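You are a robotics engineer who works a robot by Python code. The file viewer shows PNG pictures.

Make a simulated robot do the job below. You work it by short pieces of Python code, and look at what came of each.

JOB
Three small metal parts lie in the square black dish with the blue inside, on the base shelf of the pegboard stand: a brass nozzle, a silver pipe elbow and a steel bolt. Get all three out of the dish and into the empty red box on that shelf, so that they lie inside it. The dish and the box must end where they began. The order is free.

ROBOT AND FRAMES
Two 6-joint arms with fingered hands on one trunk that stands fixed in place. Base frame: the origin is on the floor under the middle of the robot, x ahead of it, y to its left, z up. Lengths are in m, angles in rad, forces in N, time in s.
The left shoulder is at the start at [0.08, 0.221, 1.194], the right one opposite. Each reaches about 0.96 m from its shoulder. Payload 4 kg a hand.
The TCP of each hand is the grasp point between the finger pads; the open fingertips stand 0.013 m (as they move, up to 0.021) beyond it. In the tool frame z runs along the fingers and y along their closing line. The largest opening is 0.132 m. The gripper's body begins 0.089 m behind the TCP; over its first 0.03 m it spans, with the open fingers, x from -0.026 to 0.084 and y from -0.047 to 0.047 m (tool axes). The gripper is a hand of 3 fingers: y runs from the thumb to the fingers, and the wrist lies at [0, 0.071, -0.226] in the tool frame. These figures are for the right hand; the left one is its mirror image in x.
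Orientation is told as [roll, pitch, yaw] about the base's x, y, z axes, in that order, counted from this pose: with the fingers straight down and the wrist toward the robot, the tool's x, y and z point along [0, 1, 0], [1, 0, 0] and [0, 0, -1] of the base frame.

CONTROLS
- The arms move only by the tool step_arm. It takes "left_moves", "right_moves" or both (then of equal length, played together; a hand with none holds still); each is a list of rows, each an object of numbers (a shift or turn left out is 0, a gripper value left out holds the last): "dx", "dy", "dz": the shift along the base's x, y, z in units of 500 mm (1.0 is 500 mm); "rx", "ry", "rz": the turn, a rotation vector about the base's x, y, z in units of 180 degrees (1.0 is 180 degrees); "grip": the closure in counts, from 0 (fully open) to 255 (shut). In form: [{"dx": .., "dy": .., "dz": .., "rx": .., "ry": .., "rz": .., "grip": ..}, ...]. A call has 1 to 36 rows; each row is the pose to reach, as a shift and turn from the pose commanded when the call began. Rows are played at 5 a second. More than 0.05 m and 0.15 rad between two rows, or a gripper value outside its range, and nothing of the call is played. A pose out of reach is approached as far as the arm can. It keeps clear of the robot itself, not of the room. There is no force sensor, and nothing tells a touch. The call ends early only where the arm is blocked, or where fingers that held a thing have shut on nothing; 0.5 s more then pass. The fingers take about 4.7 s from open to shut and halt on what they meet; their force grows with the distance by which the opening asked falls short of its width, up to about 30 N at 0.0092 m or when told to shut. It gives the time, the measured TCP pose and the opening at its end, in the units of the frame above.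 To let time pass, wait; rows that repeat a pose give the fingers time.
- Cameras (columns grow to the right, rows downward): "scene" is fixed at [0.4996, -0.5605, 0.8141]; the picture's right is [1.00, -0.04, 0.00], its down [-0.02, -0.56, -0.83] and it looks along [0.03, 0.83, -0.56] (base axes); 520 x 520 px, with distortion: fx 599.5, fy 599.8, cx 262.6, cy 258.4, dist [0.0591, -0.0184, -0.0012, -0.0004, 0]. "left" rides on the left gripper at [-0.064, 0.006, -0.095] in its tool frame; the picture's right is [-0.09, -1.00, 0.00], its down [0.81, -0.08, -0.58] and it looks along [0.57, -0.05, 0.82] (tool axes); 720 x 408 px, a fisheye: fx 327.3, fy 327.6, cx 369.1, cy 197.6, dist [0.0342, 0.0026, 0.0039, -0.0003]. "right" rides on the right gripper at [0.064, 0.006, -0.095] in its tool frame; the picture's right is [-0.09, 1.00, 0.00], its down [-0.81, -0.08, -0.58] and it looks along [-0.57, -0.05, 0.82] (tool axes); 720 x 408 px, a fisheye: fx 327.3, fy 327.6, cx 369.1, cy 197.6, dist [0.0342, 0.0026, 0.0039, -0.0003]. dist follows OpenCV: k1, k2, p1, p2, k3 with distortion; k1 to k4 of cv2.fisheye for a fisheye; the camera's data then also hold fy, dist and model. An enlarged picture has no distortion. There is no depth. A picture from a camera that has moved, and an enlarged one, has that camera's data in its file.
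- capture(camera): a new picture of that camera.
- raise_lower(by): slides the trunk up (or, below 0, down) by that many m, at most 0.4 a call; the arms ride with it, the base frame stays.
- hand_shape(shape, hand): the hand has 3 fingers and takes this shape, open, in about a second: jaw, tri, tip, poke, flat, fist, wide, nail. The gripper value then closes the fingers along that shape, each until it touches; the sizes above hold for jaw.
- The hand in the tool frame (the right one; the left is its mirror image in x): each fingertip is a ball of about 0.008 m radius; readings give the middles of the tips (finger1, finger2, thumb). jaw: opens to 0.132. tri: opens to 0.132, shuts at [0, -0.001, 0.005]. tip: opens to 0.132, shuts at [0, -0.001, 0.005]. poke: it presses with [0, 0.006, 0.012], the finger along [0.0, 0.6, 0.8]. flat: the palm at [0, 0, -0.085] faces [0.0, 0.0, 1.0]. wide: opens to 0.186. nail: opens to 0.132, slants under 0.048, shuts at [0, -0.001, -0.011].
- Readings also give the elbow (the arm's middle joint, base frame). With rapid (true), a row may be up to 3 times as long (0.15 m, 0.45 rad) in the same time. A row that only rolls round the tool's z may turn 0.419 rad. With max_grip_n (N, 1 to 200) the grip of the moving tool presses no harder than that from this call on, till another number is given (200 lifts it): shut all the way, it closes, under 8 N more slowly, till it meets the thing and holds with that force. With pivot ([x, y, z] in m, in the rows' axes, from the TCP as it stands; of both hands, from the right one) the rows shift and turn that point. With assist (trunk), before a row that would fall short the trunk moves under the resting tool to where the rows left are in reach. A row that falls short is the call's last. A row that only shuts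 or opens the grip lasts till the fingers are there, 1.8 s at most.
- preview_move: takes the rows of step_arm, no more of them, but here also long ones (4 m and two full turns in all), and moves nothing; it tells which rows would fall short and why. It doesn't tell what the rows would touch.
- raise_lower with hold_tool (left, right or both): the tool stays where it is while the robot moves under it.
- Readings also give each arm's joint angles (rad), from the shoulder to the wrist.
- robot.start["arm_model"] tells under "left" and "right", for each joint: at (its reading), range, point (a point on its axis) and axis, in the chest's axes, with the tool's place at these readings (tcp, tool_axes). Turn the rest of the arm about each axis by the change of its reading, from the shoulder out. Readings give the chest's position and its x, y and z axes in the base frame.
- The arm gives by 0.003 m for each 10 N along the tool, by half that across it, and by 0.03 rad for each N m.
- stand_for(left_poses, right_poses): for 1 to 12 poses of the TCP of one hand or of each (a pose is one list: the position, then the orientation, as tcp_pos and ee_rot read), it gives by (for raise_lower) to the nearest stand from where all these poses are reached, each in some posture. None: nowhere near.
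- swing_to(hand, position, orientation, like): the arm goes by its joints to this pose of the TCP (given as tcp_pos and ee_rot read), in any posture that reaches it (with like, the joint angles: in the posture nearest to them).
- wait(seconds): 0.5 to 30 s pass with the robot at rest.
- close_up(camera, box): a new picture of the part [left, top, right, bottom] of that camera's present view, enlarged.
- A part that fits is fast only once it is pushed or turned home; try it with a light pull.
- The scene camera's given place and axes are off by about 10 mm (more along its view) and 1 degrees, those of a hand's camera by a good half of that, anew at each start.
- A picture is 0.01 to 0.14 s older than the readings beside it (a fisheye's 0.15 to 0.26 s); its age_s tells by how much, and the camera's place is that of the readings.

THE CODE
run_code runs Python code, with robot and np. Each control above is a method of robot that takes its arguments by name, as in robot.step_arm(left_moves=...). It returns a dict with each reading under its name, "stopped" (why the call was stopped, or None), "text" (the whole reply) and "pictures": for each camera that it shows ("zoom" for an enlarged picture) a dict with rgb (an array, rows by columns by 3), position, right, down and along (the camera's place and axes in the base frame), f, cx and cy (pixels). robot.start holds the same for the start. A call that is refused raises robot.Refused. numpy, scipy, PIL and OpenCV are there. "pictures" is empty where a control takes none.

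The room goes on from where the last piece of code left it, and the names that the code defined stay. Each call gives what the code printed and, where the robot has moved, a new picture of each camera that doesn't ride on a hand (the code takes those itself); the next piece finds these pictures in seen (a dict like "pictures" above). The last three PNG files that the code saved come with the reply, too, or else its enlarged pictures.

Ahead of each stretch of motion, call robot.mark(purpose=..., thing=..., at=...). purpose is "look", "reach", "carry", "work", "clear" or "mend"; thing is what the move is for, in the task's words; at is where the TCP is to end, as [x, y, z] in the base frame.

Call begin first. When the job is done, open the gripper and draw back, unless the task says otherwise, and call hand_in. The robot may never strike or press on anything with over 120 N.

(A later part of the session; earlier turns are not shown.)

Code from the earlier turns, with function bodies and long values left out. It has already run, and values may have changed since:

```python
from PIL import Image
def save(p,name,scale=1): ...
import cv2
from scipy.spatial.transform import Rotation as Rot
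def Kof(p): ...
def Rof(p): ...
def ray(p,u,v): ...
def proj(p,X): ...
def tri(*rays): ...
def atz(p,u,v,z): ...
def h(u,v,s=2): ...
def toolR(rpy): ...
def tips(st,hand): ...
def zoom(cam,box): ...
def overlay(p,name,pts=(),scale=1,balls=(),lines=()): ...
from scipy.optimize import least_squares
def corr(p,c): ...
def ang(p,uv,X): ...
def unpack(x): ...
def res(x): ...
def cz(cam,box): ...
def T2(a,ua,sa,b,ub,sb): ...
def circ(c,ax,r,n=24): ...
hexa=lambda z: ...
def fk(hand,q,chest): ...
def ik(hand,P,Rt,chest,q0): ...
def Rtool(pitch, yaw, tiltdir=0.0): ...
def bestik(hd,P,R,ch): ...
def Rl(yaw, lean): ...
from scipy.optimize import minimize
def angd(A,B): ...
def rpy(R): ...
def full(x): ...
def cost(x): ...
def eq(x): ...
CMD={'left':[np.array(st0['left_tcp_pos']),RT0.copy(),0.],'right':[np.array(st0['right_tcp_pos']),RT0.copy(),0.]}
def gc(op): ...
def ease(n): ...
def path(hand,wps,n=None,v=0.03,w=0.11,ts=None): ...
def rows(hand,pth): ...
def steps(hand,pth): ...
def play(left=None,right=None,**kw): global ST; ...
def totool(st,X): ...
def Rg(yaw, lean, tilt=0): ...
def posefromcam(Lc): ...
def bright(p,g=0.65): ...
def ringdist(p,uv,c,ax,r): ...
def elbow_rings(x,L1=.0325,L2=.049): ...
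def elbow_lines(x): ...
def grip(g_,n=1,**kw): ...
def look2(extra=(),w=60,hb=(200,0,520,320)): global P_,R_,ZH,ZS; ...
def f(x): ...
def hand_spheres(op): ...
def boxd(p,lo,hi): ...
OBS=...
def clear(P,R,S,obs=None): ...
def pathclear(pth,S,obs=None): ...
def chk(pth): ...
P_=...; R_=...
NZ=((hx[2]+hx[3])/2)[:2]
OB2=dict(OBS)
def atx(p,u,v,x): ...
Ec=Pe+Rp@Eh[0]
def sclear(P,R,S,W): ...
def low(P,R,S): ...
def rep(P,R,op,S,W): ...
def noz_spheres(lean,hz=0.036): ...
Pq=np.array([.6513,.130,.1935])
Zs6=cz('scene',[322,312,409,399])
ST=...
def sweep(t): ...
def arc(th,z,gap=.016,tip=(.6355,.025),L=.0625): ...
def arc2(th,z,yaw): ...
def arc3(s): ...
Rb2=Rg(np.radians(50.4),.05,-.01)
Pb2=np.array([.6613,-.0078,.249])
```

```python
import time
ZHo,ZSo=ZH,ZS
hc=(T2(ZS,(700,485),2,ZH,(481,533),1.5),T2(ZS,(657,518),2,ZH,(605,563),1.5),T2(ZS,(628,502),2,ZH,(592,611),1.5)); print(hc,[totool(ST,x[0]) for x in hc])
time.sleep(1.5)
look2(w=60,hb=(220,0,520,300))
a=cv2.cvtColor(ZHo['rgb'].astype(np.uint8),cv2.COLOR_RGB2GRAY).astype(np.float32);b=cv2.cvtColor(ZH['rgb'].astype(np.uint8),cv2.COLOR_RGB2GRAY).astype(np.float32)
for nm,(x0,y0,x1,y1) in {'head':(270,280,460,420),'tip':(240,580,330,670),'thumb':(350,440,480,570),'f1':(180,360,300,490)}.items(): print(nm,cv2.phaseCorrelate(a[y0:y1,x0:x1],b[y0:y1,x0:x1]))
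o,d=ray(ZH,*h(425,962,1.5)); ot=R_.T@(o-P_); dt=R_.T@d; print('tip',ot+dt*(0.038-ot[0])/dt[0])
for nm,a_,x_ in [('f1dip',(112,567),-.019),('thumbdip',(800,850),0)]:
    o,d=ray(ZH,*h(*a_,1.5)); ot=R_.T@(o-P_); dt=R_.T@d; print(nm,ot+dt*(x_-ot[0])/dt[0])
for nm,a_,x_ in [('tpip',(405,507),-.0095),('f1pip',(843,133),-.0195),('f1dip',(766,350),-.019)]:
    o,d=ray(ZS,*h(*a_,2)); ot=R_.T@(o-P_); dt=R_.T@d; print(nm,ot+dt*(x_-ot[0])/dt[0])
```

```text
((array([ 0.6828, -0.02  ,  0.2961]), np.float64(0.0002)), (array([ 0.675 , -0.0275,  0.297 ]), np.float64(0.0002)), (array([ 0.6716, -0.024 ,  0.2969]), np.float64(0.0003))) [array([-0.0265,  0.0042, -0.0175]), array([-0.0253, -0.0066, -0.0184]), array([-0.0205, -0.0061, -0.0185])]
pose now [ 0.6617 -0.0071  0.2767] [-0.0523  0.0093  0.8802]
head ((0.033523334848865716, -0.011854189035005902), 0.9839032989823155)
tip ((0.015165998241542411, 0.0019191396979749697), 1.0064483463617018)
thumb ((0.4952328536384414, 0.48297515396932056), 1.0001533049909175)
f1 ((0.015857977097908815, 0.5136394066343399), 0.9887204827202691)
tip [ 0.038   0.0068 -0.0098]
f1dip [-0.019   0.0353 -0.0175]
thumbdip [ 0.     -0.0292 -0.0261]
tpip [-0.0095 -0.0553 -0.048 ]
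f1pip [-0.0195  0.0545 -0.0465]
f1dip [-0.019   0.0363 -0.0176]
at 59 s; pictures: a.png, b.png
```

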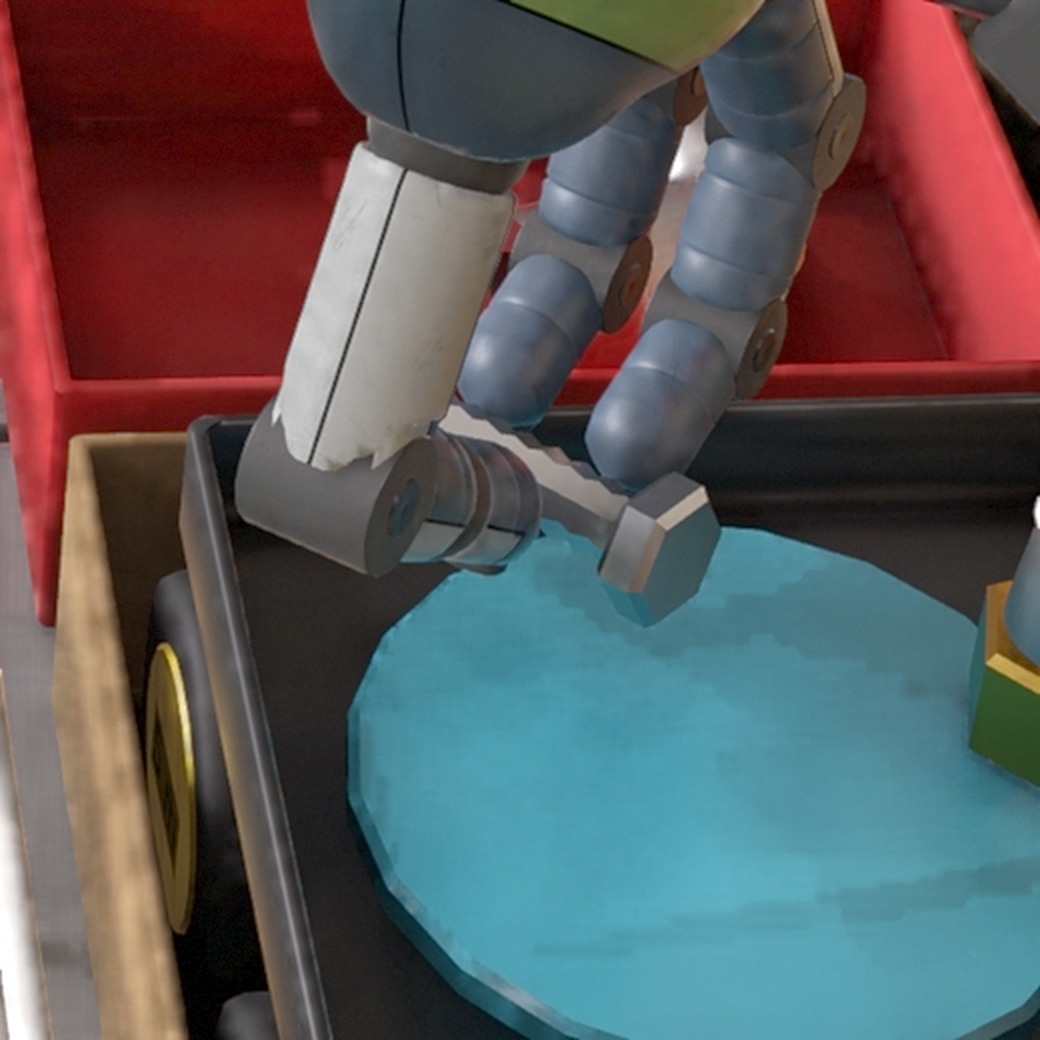

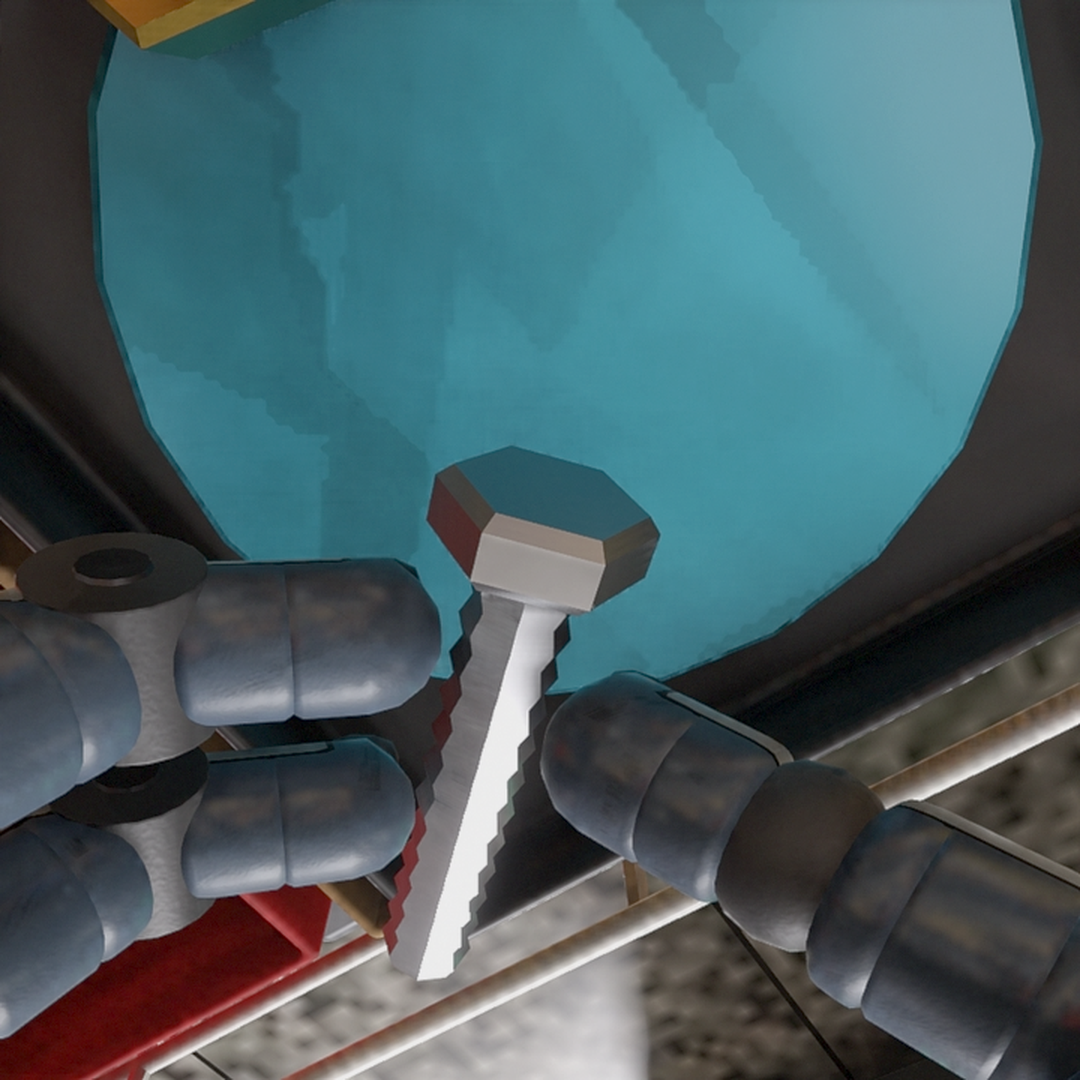

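```python
eo=[(Zs6,2,{'Bo':[(486,215),(510,178),(540,180),(575,222),(612,300),(622,360),(484,275),(505,340)],'Bi':[(640,147),(672,172),(710,225),(730,310)],'Ai':[(632,130),(640,70),(680,18)],'Ao':[(570,40),(578,8)]})]
def f(x3):
    rg=elbow_rings(np.r_[x3[:2],.1915,0,0,x3[2]]); return [ringdist(p,h(*uv,s),*rg[k],.0177) for p,s,o in eo for k in o for uv in o[k]]
s_=least_squares(f,[Ec[0],Ec[1],1.9],x_scale=[.01,.01,.2]); print(s_.x,Ec,np.abs(s_.fun).max())
EB=np.r_[s_.x[:2],.1915,0,0,s_.x[2]]; Ec=EB[:3]; ER=Rot.from_rotvec(EB[3:]).as_matrix()
def cyl(p,c,a,l0,l1,r):
    v=p-c; t=v@a; rr=np.linalg.norm(v-t[:,None]*a,axis=1); d=np.c_[rr-r,np.maximum(l0-t,t-l1)]
    return np.linalg.norm(np.maximum(d,0),axis=1)+np.minimum(d.max(1),0)
def d_elbow(p): return np.min([cyl(p,Ec,ER[:,i],*a) for i in(0,1) for a in((-.016,.049,.016),(.032,.049,.0177))],0)
def d_walls(p):
    out=[]
    for k in('red-x','red+x','red-y','red+y','rear','white'):
        lo,hi=OBS[k]; d=np.maximum(np.array(lo)-p,p-np.array(hi)); out.append(np.linalg.norm(np.maximum(d,0),axis=1)+np.minimum(d.max(1),0))
    return np.min(out,0)
def arr(S): return np.array([c for c,r in S]),np.array([r for c,r in S])
def nail_spheres(op):
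    t=op/2+0.008; S=[]
    for x,sg,r in((-.012,1,.0095),(.012,1,.0095),(0,-1,.0115)):
        J=[np.array([x,sg*.024,-.09]),np.array([x,sg*(.055+(t-.014)*0.4),-.047]),np.array([x,sg*(t+.022),-.0176]),np.array([x,sg*t,-.0107])]
        for A,B in zip(J[:-1],J[1:]): S+=[(A+(B-A)*k,r) for k in np.linspace(0,1,6)]
    return S+[(np.array([-.068,.006,-.105]),.02),(np.array([0,0,-.115]),.04)]
bh=np.array([-.0235,-.0015,-.0087]); bt=np.array([.040,.007,-.008])
BS2=[(bh+(bt-bh)*k,.006) for k in np.linspace(0.1,.95,9)]+[(bh+[0,.007*np.cos(a),.007*np.sin(a)],.004) for a in np.linspace(0,6.28,9)]
NH=arr(nail_spheres(.022)); BA=arr(BS2); JH=arr(hand_spheres(.032)); NA=arr(noz_spheres(1.25))
def W(A,P,R): return P+A[0]@R.T
def terms(x):
    Pb_=x[:3];Rb_=Rg(x[3],.06,x[4]); Pn=x[5:8];Rn=Rg(x[8],x[9],x[10])
    hb=W(NH,Pb_,Rb_);bb=W(BA,Pb_,Rb_);hn=W(JH,Pn,Rn);nn=W(NA,Pn,Rn)
    bd=bb.copy(); bd[:,2]-=(bb[:,2]-BA[1]).min()-.175
    db=lambda p,r:(np.linalg.norm(p[:,None]-bd[None],axis=2)-BA[1][None]-r[:,None]).min()
    cl=[(d_walls(hb)-NH[1]).min(),(d_elbow(hb)-NH[1]).min(),(d_walls(bb)-BA[1]).min(),(d_elbow(bb)-BA[1]).min(),(d_walls(hn)-JH[1]).min(),(d_elbow(hn)-JH[1]).min(),(d_walls(nn)-NA[1]).min(),(d_elbow(nn)-NA[1]).min(),db(hn,JH[1]),db(nn,NA[1])]
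    fl=[(hb[:,2]-NH[1]).min()-.175,(bb[:,2]-BA[1]).min()-.175,(nn[:,2]-NA[1]).min()-.175]
    rc=[.712-np.linalg.norm(P+R@[0,.071,-.226]-[.081,.2205,.794]) for P,R in((Pb_,Rb_),(Pn,Rn))]
    return np.array(cl),np.array(fl),np.array(rc)
def cons(v):
    cl,fl,rc=terms(v[:-1]); return np.r_[cl-v[-1],fl[0]-.001,.006-fl[1],fl[2]-.0005,.002-fl[2],rc]*100
rng=np.random.default_rng(0); sols=[]
sc=np.array([.01,.01,.01,.3,.2,.01,.01,.01,.3,.1,.2,.01])
for y1,y2 in [(.87,.87),(.87,1.2),(.7,.7),(2.3,2.3),(2.3,1.8),(.87,1.57),(2.5,2.6),(.95,.95)]:
    v0=np.array([.653,.14,.181,y1,-.1,.657,.155,.206,y2,0,.1,0])
    b=np.array([(.62,.72),(.11,.19),(.176,.19),(.5,3),(-.35,.35),(.62,.72),(.11,.19),(.19,.22),(.5,3),(-.1,.12),(-.35,.35),(-.02,.02)])/sc[:,None]
    s_=minimize(lambda u:-u[-1],v0/sc,bounds=b,constraints=[{'type':'ineq','fun':lambda u:cons(u*sc)}],method='SLSQP',options={'maxiter':150})
    v=s_.x*sc; print(v,round(cons(v).min(),3)); sols.append(v)
```

```text
[0.7426 0.1516 1.9128] [0.7391 0.1487 0.1915] 0.0007306152589212498
[ 0.6633  0.1514  0.182   1.8053  0.0719  0.6751  0.1585  0.2088  1.7887
  0.12   -0.0011 -0.0043] -0.0
[ 0.6563  0.1567  0.1824  1.1076  0.2769  0.6464  0.1672  0.2083  1.0866
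  0.1009  0.0536 -0.0043] -0.0
[0.6618 0.1527 0.1822 0.9877 0.1754 0.6666 0.1687 0.2102 0.5    0.12
 0.0867 0.0041] -0.0
[ 0.665   0.1314  0.1838  2.0246 -0.35    0.6497  0.1599  0.2103  1.6226
  0.1198  0.0409  0.0033] -0.0
[ 0.665   0.1314  0.1838  2.0246 -0.35    0.6519  0.156   0.2083  1.4678
  0.041  -0.0332  0.0033] -0.0
[ 0.651   0.1463  0.1818  1.207   0.0304  0.659   0.1532  0.2092  1.392
  0.1096 -0.0143 -0.0045] -0.0
[ 0.6691  0.1377  0.1828  2.6307 -0.2239  0.6608  0.1551  0.2081  2.4755
  0.0517 -0.163  -0.0095] 0.0
[ 0.6485  0.1419  0.1818  1.0574 -0.0463  0.6607  0.1572  0.2077  0.79
  0.0599  0.0364  0.0009] -0.0
at 59 s; pictures: none, as the robot has not moved
```

```python
v=sols[4]; print(terms(v[:-1]))
Rq=Rg(v[3],.06,v[4]); Pq=v[:3]-[-.0003,.0015,0.0002]; print('bolt will lie',v[:3]+Rq@bt,v[:3]+Rq@bh)
pl=path('left',[([.6625,.014,.285],Rg(np.radians(78),.055,-.08),None)],n=8)
if chk(pl):
    robot.mark(purpose='carry',thing='steel bolt',at=list(map(float,Pq)))
    play(pl); look2(w=60,hb=(220,0,520,300))
    def drift():
        a=cv2.cvtColor(ZHo['rgb'].astype(np.uint8),cv2.COLOR_RGB2GRAY);e=cv2.Canny(cv2.GaussianBlur(a,(0,0),1.2),15,40)
        im=bright(ZH)['rgb'].copy(); im[e>0]=(0,255,0); Image.fromarray(im[250:700,100:600].astype(np.uint8)).resize((1000,900)).save('b.png')
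    drift()
```

```text
(array([0.0033, 0.0157, 0.0135, 0.0033, 0.0041, 0.0285, 0.0052, 0.0217,
       0.0039, 0.0127]), array([0.0011, 0.006 , 0.002 ]), array([0.0497, 0.0366]))
bolt will lie [0.625  0.1213 0.1866] [0.6848 0.1433 0.1938]
steps (8, np.float64(0.004449178372857994), np.float64(0.09316818648330628)) ikerr 0.0000 min [-0.2582  0.6418  0.      0.6719  0.665  -1.752   1.161 ] max [-0.1974  0.8188  0.      0.9996  0.7794 -1.5884  1.5775] dq [0.0126 0.0359 0.     0.0669 0.0247 0.0325 0.0819]
every row is in reach
left fingertips at the last pose, as now bent (base frame): [[0.676, 0.028, 0.295], [0.653, 0.034, 0.294], [0.659, 0.003, 0.299]]
clock: 61.4
left_tcp_pos: [0.6617, 0.0166, 0.2852]
left_ee_rot: [-0.055, 0.08, 1.36]
left_opening: 0.0115
left_shape: nail
left_fingertips: [[-0.0118, 0.0136, -0.0101], [0.0122, 0.0158, -0.0112], [0.0001, -0.014, -0.0118]]
left_joint angles: [-0.195, 0.639, 0.0, 1.014, 0.78, -1.595, 1.58]
left_elbow: [0.3292, 0.1686, 0.5167]
right_tcp_pos: [0.4092, -0.2202, 0.1604]
right_ee_rot: [-0.003, -0.398, 0.005]
right_opening: 0.1319
right_shape: jaw
right_fingertips: [[0.0126, 0.0737, 0.0053], [-0.0115, 0.0735, 0.0052], [-0.0001, -0.075, 0.0043]]
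right_joint angles: [-0.002, -0.199, 0.0, 1.815, -0.002, -1.913, -0.003]
right_elbow: [0.044, -0.2221, 0.4175]
left joints allow a turn about the tool's z of: [1.047, -1.222]
trunk travel left (down, up): [-0.047, 0.793]
chest position: [0.0023, 0.0002, 0.794]
chest axes: [[1.0, 0.0, -0.0024], [0.0, 1.0, 0.0004], [0.0024, -0.0004, 1.0]]
stopped None | cmd [0.6625 0.014  0.285 ] [-0.055   0.08    1.3614]
pose now [0.662  0.0157 0.2846] [-0.0562  0.0796  1.3583]
at 61 s; pictures: scene, a.png, b.png
```

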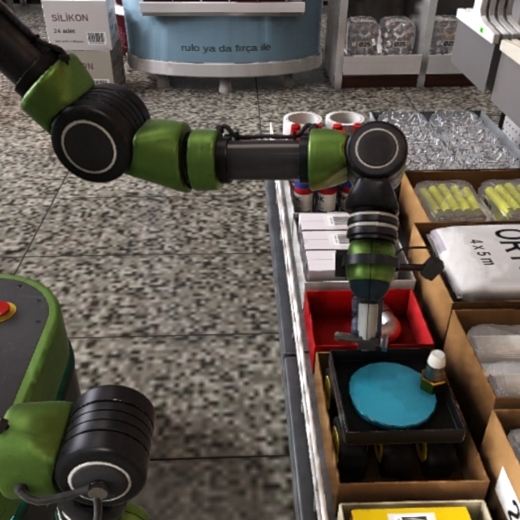

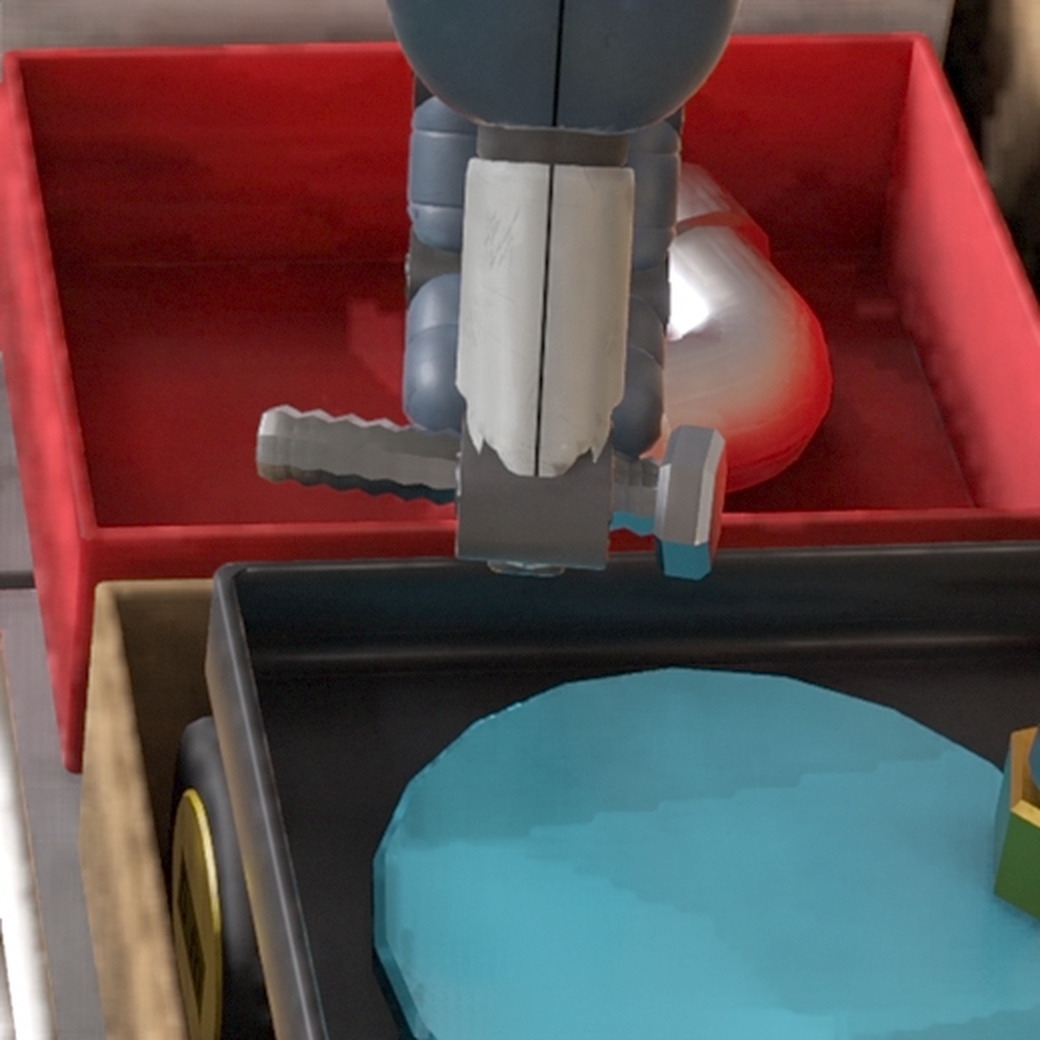

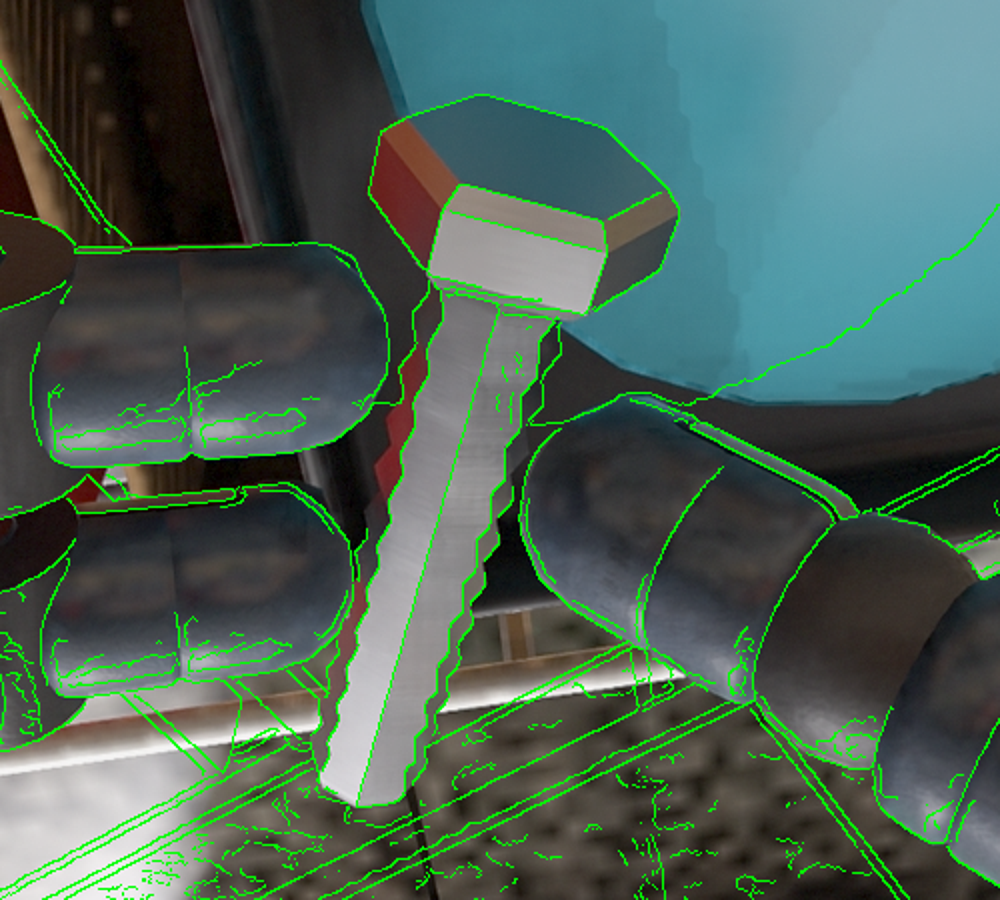

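```python
pl=path('left',[([.664,.10,.272],Rg(np.radians(104),.06,-.22),None),(Pq+[0,0,.04],Rq,None)])
print(pathclear(pl,nail_spheres(.012)+BS2,OB2))
for d in (0.04,.03,.02,.01,0): 
    hb=W(NH,v[:3]+[0,0,d],Rq);bb=W(BA,v[:3]+[0,0,d],Rq); print(d,{k:float(x) for k,x in clear(v[:3]+[0,0,d],Rq,nail_spheres(.022)).items() if x<.015},(d_elbow(bb)-BA[1]).min())
if chk(pl):
    robot.mark(purpose='carry',thing='steel bolt',at=list(map(float,Pq)))
    play(pl); RIM=[[np.array(p) for p in [(.6085,.085,.225),(.7755,.085,.225),(.7755,.211,.225),(.6085,.211,.225),(.6085,.085,.225)]]]
    look2(RIM+elbow_lines(EB),w=85,hb=(150,0,590,400))
```

```text
{'red-x': 0.0139, 'red+x': 0.0836, 'red-y': 0.022, 'red+y': 0.0196, 'rear': 0.083, 'white': 0.0265, 'cart': 0.0336, 'dish+y': 0.0218, 'dish-y': 0.083, 'dish-x': 0.0235, 'dish+x': 0.0669, 'noz': 0.0386}
0.04 {'red-x': 0.0129} 0.016648712783035972
0.03 {'red-x': 0.0079, 'red-y': 0.0141, 'red+y': 0.0095} 0.00827769964505002
0.02 {'red-x': 0.0036, 'red-y': 0.0076, 'red+y': 0.0039} 0.003657291491986653
0.01 {'red-x': 0.0033, 'red-y': 0.0052, 'red+y': 0.0033} 0.003321954781169336
0 {'red-x': 0.0033, 'red-y': 0.0033, 'red+y': 0.0033} 0.003321954781169336
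steps (11, np.float64(0.01845172486796772), np.float64(0.10133150254496215)) ikerr 0.0000 min [-0.195   0.3628  0.      1.012   0.78   -1.595   1.58  ] max [ 0.0637  0.639   0.      1.2473  1.0137 -1.1762  1.7956] dq [0.0378 0.0386 0.     0.0497 0.0434 0.0719 0.0427]
every row is in reach
left fingertips at the last pose, as now bent (base frame): [[0.668, 0.151, 0.23], [0.645, 0.142, 0.229], [0.668, 0.123, 0.24]]
clock: 64.0
left_tcp_pos: [0.6651, 0.1314, 0.2247]
left_ee_rot: [-0.059, 0.35, 2.027]
left_opening: 0.0113
left_shape: nail
left_fingertips: [[-0.0124, 0.0135, -0.0107], [0.0121, 0.0163, -0.0108], [0.0001, -0.014, -0.0118]]
left_joint angles: [0.068, 0.365, 0.0, 1.187, 1.011, -1.182, 1.719]
left_elbow: [0.2516, 0.2316, 0.4589]
right_tcp_pos: [0.4093, -0.2202, 0.1605]
right_ee_rot: [-0.003, -0.398, 0.005]
right_opening: 0.1319
right_shape: jaw
right_fingertips: [[0.0126, 0.0737, 0.0053], [-0.0115, 0.0735, 0.0052], [-0.0001, -0.075, 0.0043]]
right_joint angles: [-0.002, -0.199, 0.0, 1.813, -0.002, -1.913, -0.003]
right_elbow: [0.044, -0.2221, 0.4175]
left joints allow a turn about the tool's z of: [5.061, -0.873]
trunk travel left (down, up): [-0.047, 0.793]
chest position: [0.0021, 0.0005, 0.794]
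chest axes: [[1.0, 0.0, -0.0021], [0.0, 1.0, 0.0], [0.0021, 0.0, 1.0]]
stopped None | cmd [0.6653 0.1299 0.2236] [-0.06    0.35    2.0246]
pose now [0.666  0.1331 0.224 ] [-0.0595  0.3495  2.0242]
at 64 s; pictures: scene, a.png, b.png
```

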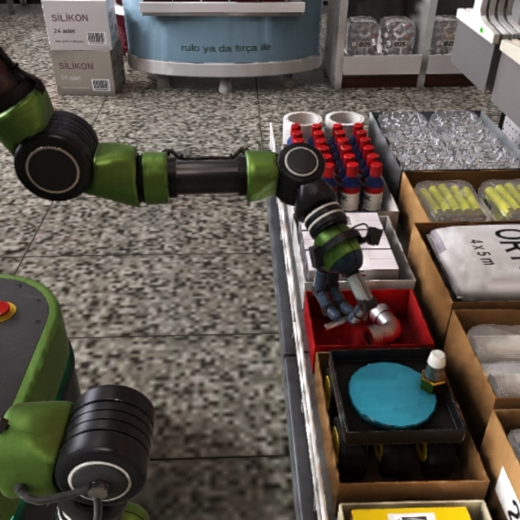

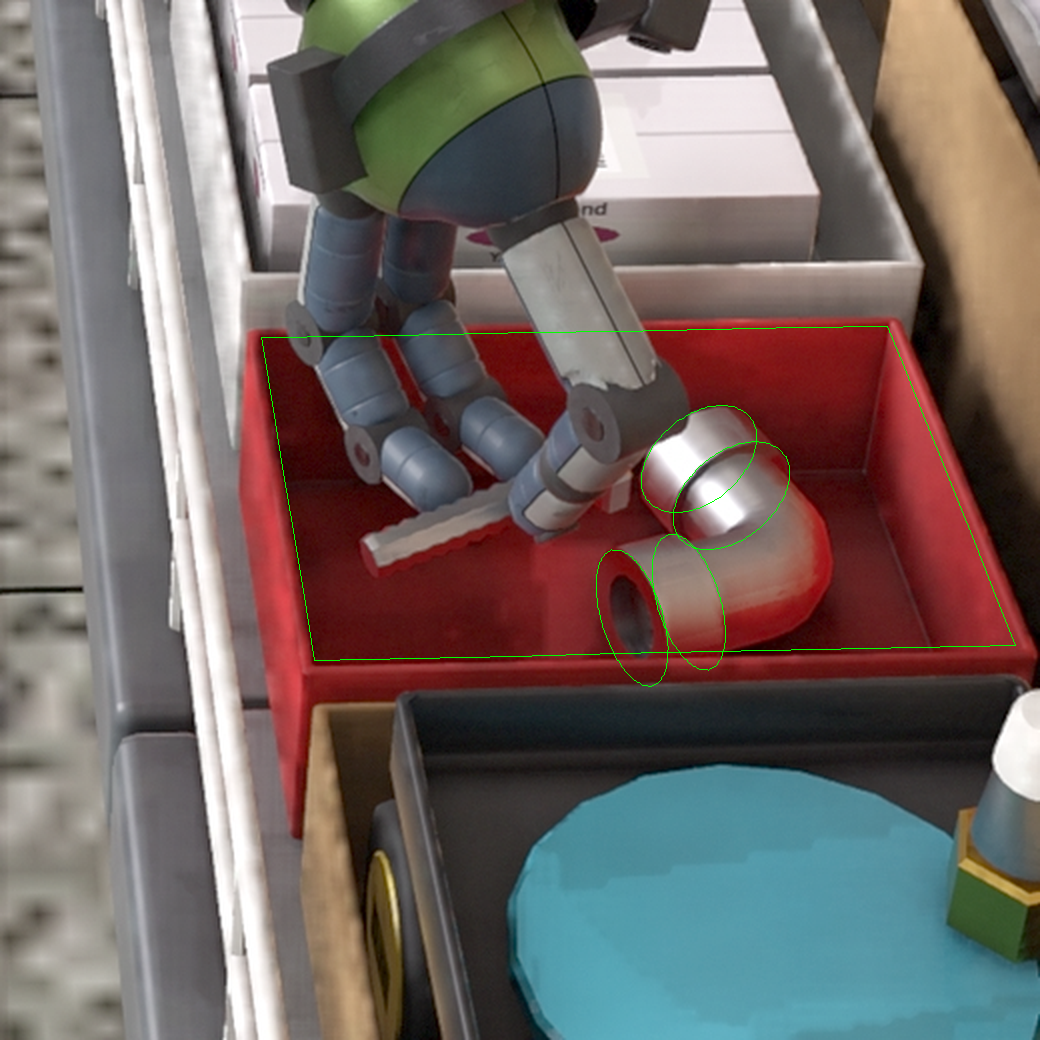

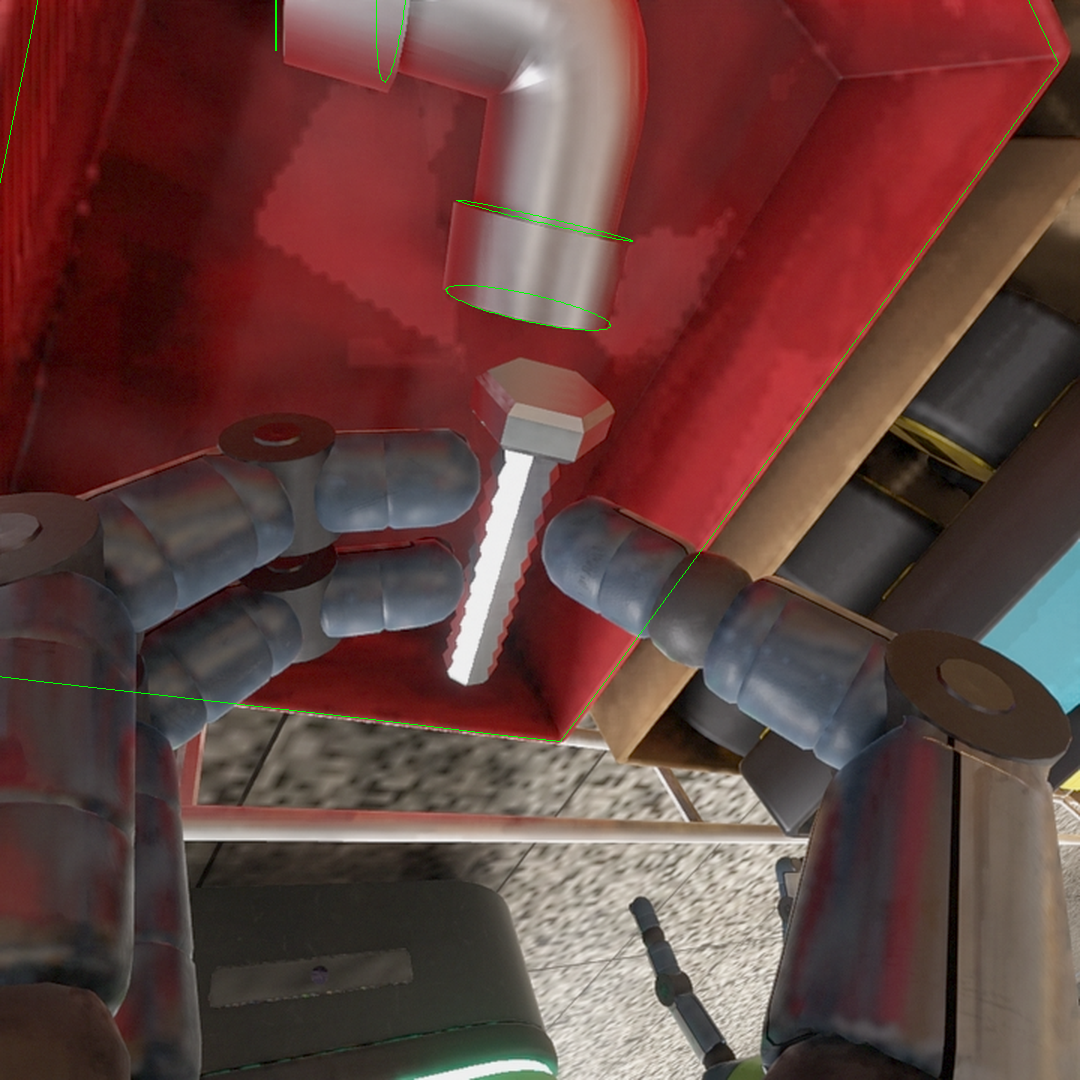

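```python
pl=path('left',[(Pq+[0,0,.0005],Rq,None)],n=7)
robot.mark(purpose='carry',thing='steel bolt',at=list(map(float,Pq)))
play(pl)
if ST['stopped'] is None and abs(ST['left_tcp_pos'][2]-Pq[2])<.004:
    robot.mark(purpose='clear',thing='steel bolt',at=list(map(float,Pq+[0,0,.08])))
    grip(gc(0.023))
```

```text
clock: 65.8
left_tcp_pos: [0.6647, 0.1314, 0.1844]
left_ee_rot: [-0.06, 0.349, 2.024]
left_opening: 0.0113
left_shape: nail
left_fingertips: [[-0.0124, 0.0135, -0.0107], [0.0121, 0.0163, -0.0108], [0.0001, -0.014, -0.0118]]
left_joint angles: [0.066, 0.389, 0.0, 1.033, 1.061, -1.115, 1.597]
left_elbow: [0.2557, 0.2318, 0.4608]
right_tcp_pos: [0.4092, -0.2202, 0.1605]
right_ee_rot: [-0.003, -0.398, 0.005]
right_opening: 0.1319
right_shape: jaw
right_fingertips: [[0.0126, 0.0737, 0.0053], [-0.0115, 0.0735, 0.0052], [-0.0001, -0.075, 0.0043]]
right_joint angles: [-0.002, -0.199, 0.0, 1.813, -0.002, -1.913, -0.003]
right_elbow: [0.044, -0.2221, 0.4175]
left joints allow a turn about the tool's z of: [5.061, -0.873]
trunk travel left (down, up): [-0.047, 0.793]
chest position: [0.0021, 0.0005, 0.794]
chest axes: [[1.0, 0.0, -0.0022], [0.0, 1.0, 0.0], [0.0022, 0.0, 1.0]]
stopped None | cmd [0.6653 0.1299 0.1841] [-0.06    0.35    2.0246]
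clock: 66.8
left_tcp_pos: [0.6647, 0.1314, 0.1846]
left_ee_rot: [-0.06, 0.349, 2.024]
left_opening: 0.0221
left_shape: nail
left_fingertips: [[-0.0126, 0.0184, -0.0115], [0.0121, 0.0188, -0.0115], [-0.0001, -0.0213, -0.0104]]
left_joint angles: [0.066, 0.389, 0.0, 1.033, 1.061, -1.115, 1.597]
left_elbow: [0.2557, 0.2318, 0.4608]
right_tcp_pos: [0.4092, -0.2202, 0.1605]
right_ee_rot: [-0.003, -0.398, 0.005]
right_opening: 0.1319
right_shape: jaw
right_fingertips: [[0.0126, 0.0737, 0.0053], [-0.0115, 0.0735, 0.0052], [-0.0001, -0.075, 0.0043]]
right_joint angles: [-0.002, -0.199, 0.0, 1.813, -0.002, -1.913, -0.003]
right_elbow: [0.044, -0.2221, 0.4175]
left joints allow a turn about the tool's z of: [5.061, -0.873]
trunk travel left (down, up): [-0.047, 0.793]
chest position: [0.0021, 0.0005, 0.794]
chest axes: [[1.0, 0.0, -0.0021], [0.0, 1.0, 0.0], [0.0021, 0.0, 1.0]]
stopped None | cmd [0.6653 0.1299 0.1841] [-0.06    0.35    2.0246]
at 67 s; pictures: scene
```

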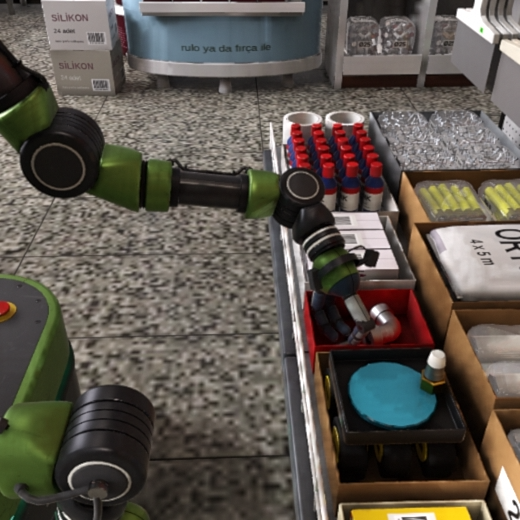

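```python
look2(RIM+elbow_lines(EB),w=75,hb=(190,0,550,360))
```

```text
pose now [0.6657 0.133  0.1843] [-0.061   0.347   2.0229]
at 67 s; pictures: a.png, b.png
```

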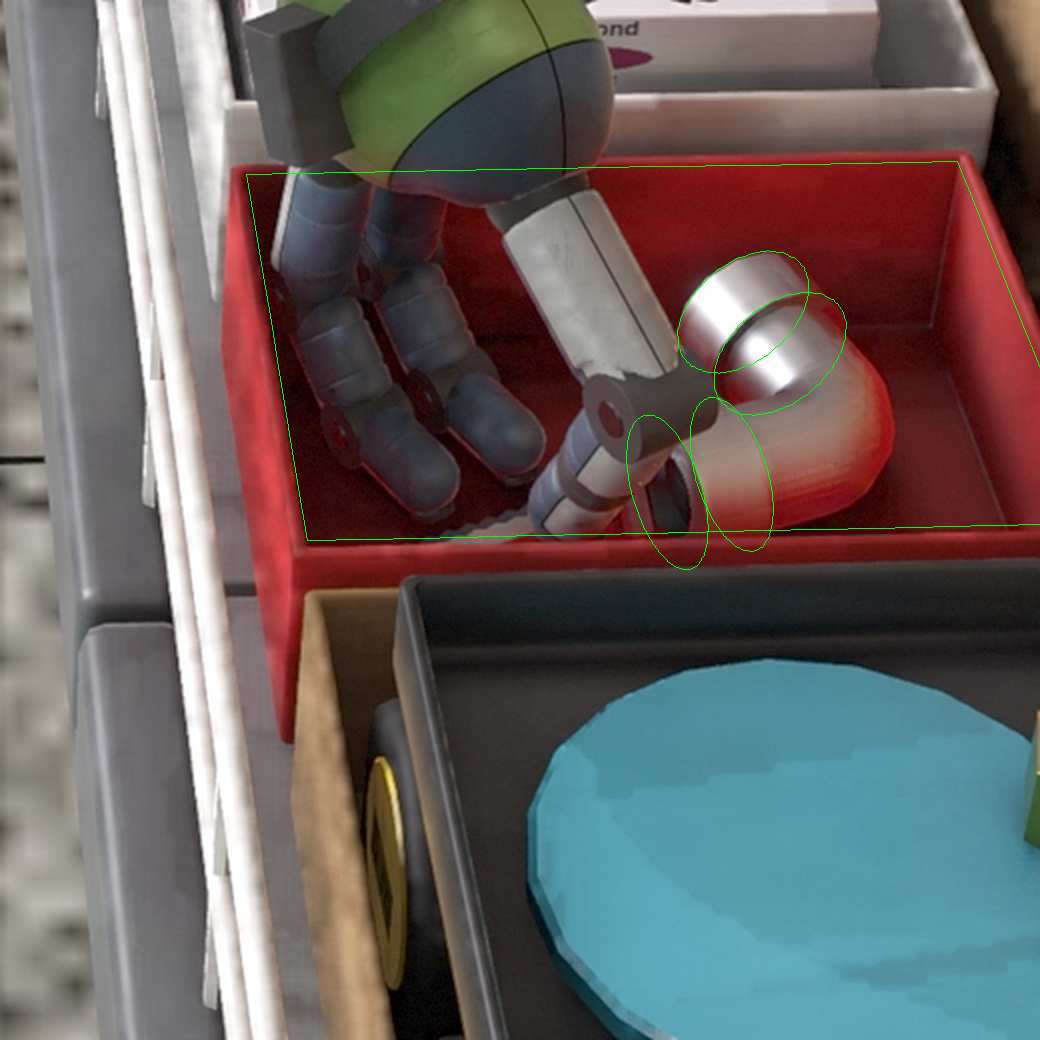

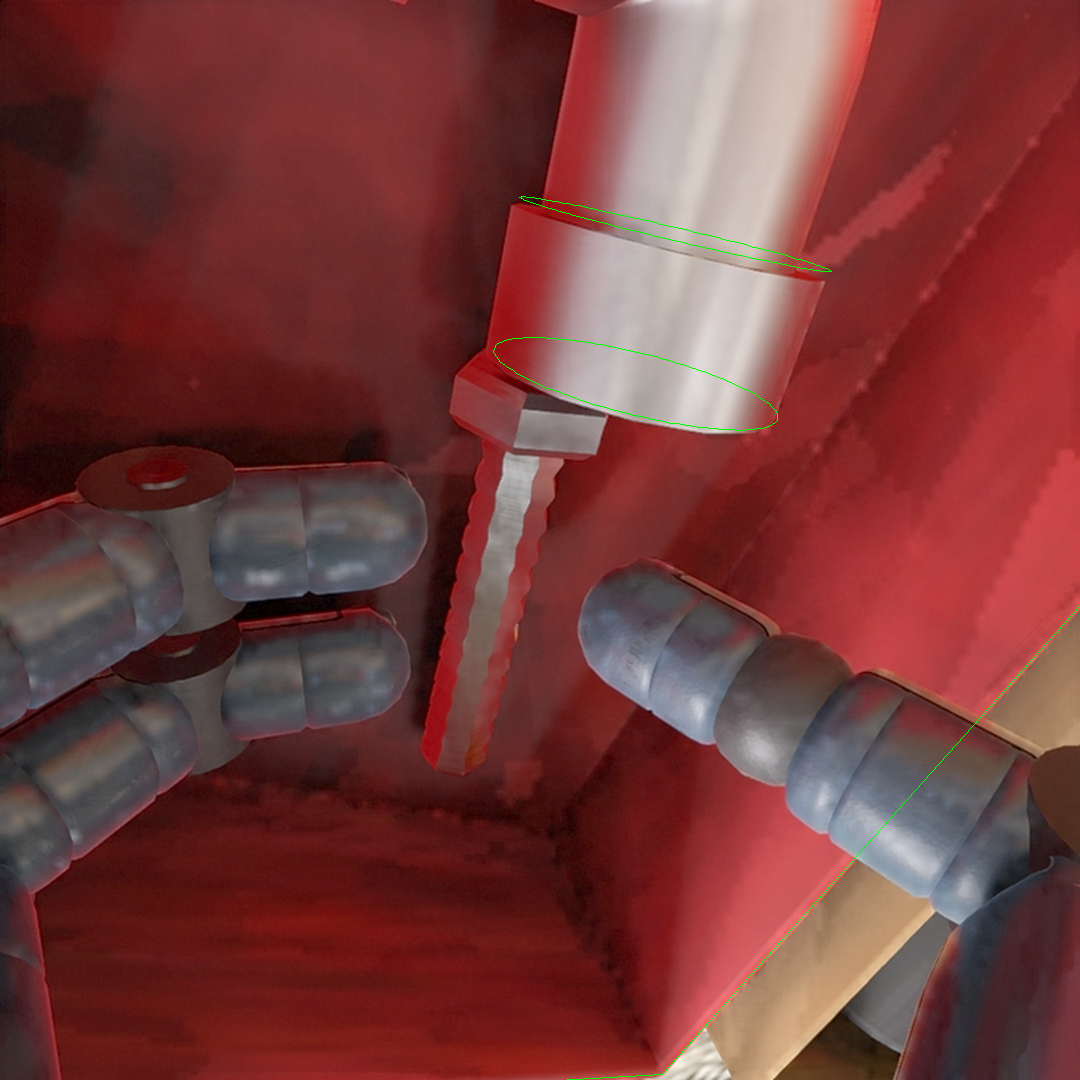

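```python
Rn=Rg(np.pi/2,1.25,0); OFF=np.array([-0.0002,0.0017,0.0005]); Pn=np.array([NZ[0]+.0012,NZ[1],.2888])-.0047*Rn[:,2]-OFF; print(Pn)
pl=path('left',[(Pq+[0,0,.055],Rq,None),([.667,.095,.295],Rg(np.radians(106),.3,-.2),gc(.04))],ts=[3,0])
print(pathclear(pl,nail_spheres(.023),OB2),clear(*pl[-1][:2],hand_spheres(.132),OB2))
if chk(pl):
    robot.mark(purpose='clear',thing='steel bolt',at=[.667,.095,.295])
    play(pl)
    robot.mark(purpose='reach',thing='brass nozzle',at=list(map(float,Pn)))
    ST=robot.hand_shape(shape='jaw',hand='left'); CMD['left'][2]=0.
    pl=path('left',[([.675,.02,.312],Rg(np.radians(95),.9,-.05),gc(.085)),(Pn-.042*Rn[:,2],Rn,gc(.052))])
    print({k:min(float(clear(P,R,hand_spheres(min(.132,.132*(1-g/255)+.015)),OB2)[k]) for P,R,g in pl) for k in ('noz','dish+y','dish-x','dish-y','white')})
    if chk(pl):
        play(pl); look2(w=90,hb=(190,0,550,360)); print(tips(ST,'left'))
```

```text
[ 0.7378 -0.0273  0.2898]
{'red-x': 0.0035, 'red+x': 0.0761, 'red-y': 0.0023, 'red+y': 0.0047, 'rear': 0.0762, 'white': 0.0247, 'cart': 0.0209, 'dish+y': 0.0481, 'dish-y': 0.1566, 'dish-x': 0.0677, 'dish+x': 0.0826, 'noz': 0.0733} {'red-x': np.float64(0.047), 'red+x': np.float64(0.1195), 'red-y': np.float64(0.0804), 'red+y': np.float64(0.0604), 'rear': np.float64(0.1003), 'white': np.float64(0.0522), 'cart': np.float64(0.064), 'dish+y': np.float64(0.0335), 'dish-y': np.float64(0.1188), 'dish-x': np.float64(0.07), 'dish+x': np.float64(0.0663), 'noz': np.float64(0.0352)}
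steps (10, np.float64(0.019348778608611207), np.float64(0.09270730772174364)) ikerr 0.0000 min [-0.0736  0.3091  0.      1.033   0.7585 -1.2355  1.597 ] max [ 0.066   0.389   0.      1.4966  1.0618 -1.1137  1.8038] dq [0.0433 0.0166 0.     0.0829 0.0712 0.0278 0.0478]
every row is in reach
left fingertips at the last pose, as now bent (base frame): [[0.669, 0.119, 0.306], [0.647, 0.112, 0.299], [0.669, 0.078, 0.31]]
clock: 69.2
left_tcp_pos: [0.6659, 0.0964, 0.2947]
left_ee_rot: [-0.304, 0.201, 1.856]
left_opening: 0.0397
left_shape: nail
left_fingertips: [[-0.0125, 0.0274, -0.011], [0.0115, 0.0285, -0.0106], [-0.0004, -0.0288, -0.012]]
left_joint angles: [-0.072, 0.307, 0.0, 1.504, 0.756, -1.234, 1.805]
left_elbow: [0.2307, 0.2126, 0.4484]
right_tcp_pos: [0.4092, -0.2202, 0.1605]
right_ee_rot: [-0.003, -0.398, 0.005]
right_opening: 0.1319
right_shape: jaw
right_fingertips: [[0.0126, 0.0737, 0.0053], [-0.0115, 0.0735, 0.0052], [-0.0001, -0.075, 0.0043]]
right_joint angles: [-0.002, -0.199, 0.0, 1.813, -0.002, -1.913, -0.003]
right_elbow: [0.044, -0.2221, 0.4175]
left joints allow a turn about the tool's z of: [1.396, -0.873]
trunk travel left (down, up): [-0.047, 0.793]
chest position: [0.002, 0.0004, 0.794]
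chest axes: [[1.0, 0.0, -0.002], [0.0, 1.0, 0.0002], [0.002, -0.0002, 1.0]]
stopped None | cmd [0.667 0.095 0.295] [-0.3   0.2   1.85]
{'noz': 0.0206, 'dish+y': 0.0232, 'dish-x': 0.0427, 'dish-y': 0.038, 'white': 0.0534}
steps (18, np.float64(0.010922826899640027), np.float64(0.0867404386770117)) ikerr 0.0000 min [-0.4153  0.1305  0.      1.3458  0.5688 -1.234   0.735 ] max [-0.072   0.307   0.      1.6225  1.0003 -0.3581  1.803 ] dq [0.035  0.0233 0.     0.044  0.0844 0.0851 0.1161]
every row is in reach
left fingertips at the last pose, as now bent (base frame): [[0.707, 0.045, 0.313], [0.699, 0.045, 0.291], [0.702, -0.1, 0.302]]
clock: 74.2
left_tcp_pos: [0.6974, -0.0252, 0.3038]
left_ee_rot: [-1.254, 0.001, 1.575]
left_opening: 0.0521
left_shape: jaw
left_fingertips: [[-0.012, 0.0331, 0.0043], [0.0122, 0.034, 0.0047], [-0.0001, -0.0347, 0.0047]]
left_joint angles: [-0.412, 0.166, 0.0, 1.351, 1.004, -0.36, 0.73]
left_elbow: [0.172, 0.1807, 0.4302]
right_tcp_pos: [0.4092, -0.2203, 0.1604]
right_ee_rot: [-0.003, -0.398, 0.005]
right_opening: 0.1319
right_shape: jaw
right_fingertips: [[0.0126, 0.0737, 0.0053], [-0.0115, 0.0735, 0.0052], [-0.0001, -0.075, 0.0043]]
right_joint angles: [-0.002, -0.199, 0.0, 1.813, -0.002, -1.913, -0.003]
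right_elbow: [0.044, -0.2221, 0.4175]
left joints allow a turn about the tool's z of: [5.236, -0.175]
trunk travel left (down, up): [-0.047, 0.793]
chest position: [0.0012, -0.0002, 0.7947]
chest axes: [[1.0, 0.0, -0.0017], [0.0, 1.0, 0.0004], [0.0017, -0.0004, 1.0]]
stopped None | cmd [ 0.6979 -0.0273  0.303 ] [-1.25    0.      1.5708]
pose now [ 0.7001 -0.0256  0.3046] [-1.2541 -0.0023  1.5727]
[[ 0.7051  0.0079  0.3138]
 [ 0.6979  0.0088  0.2907]
 [ 0.702  -0.0599  0.3025]]
at 74 s; pictures: scene, a.png, b.png
```

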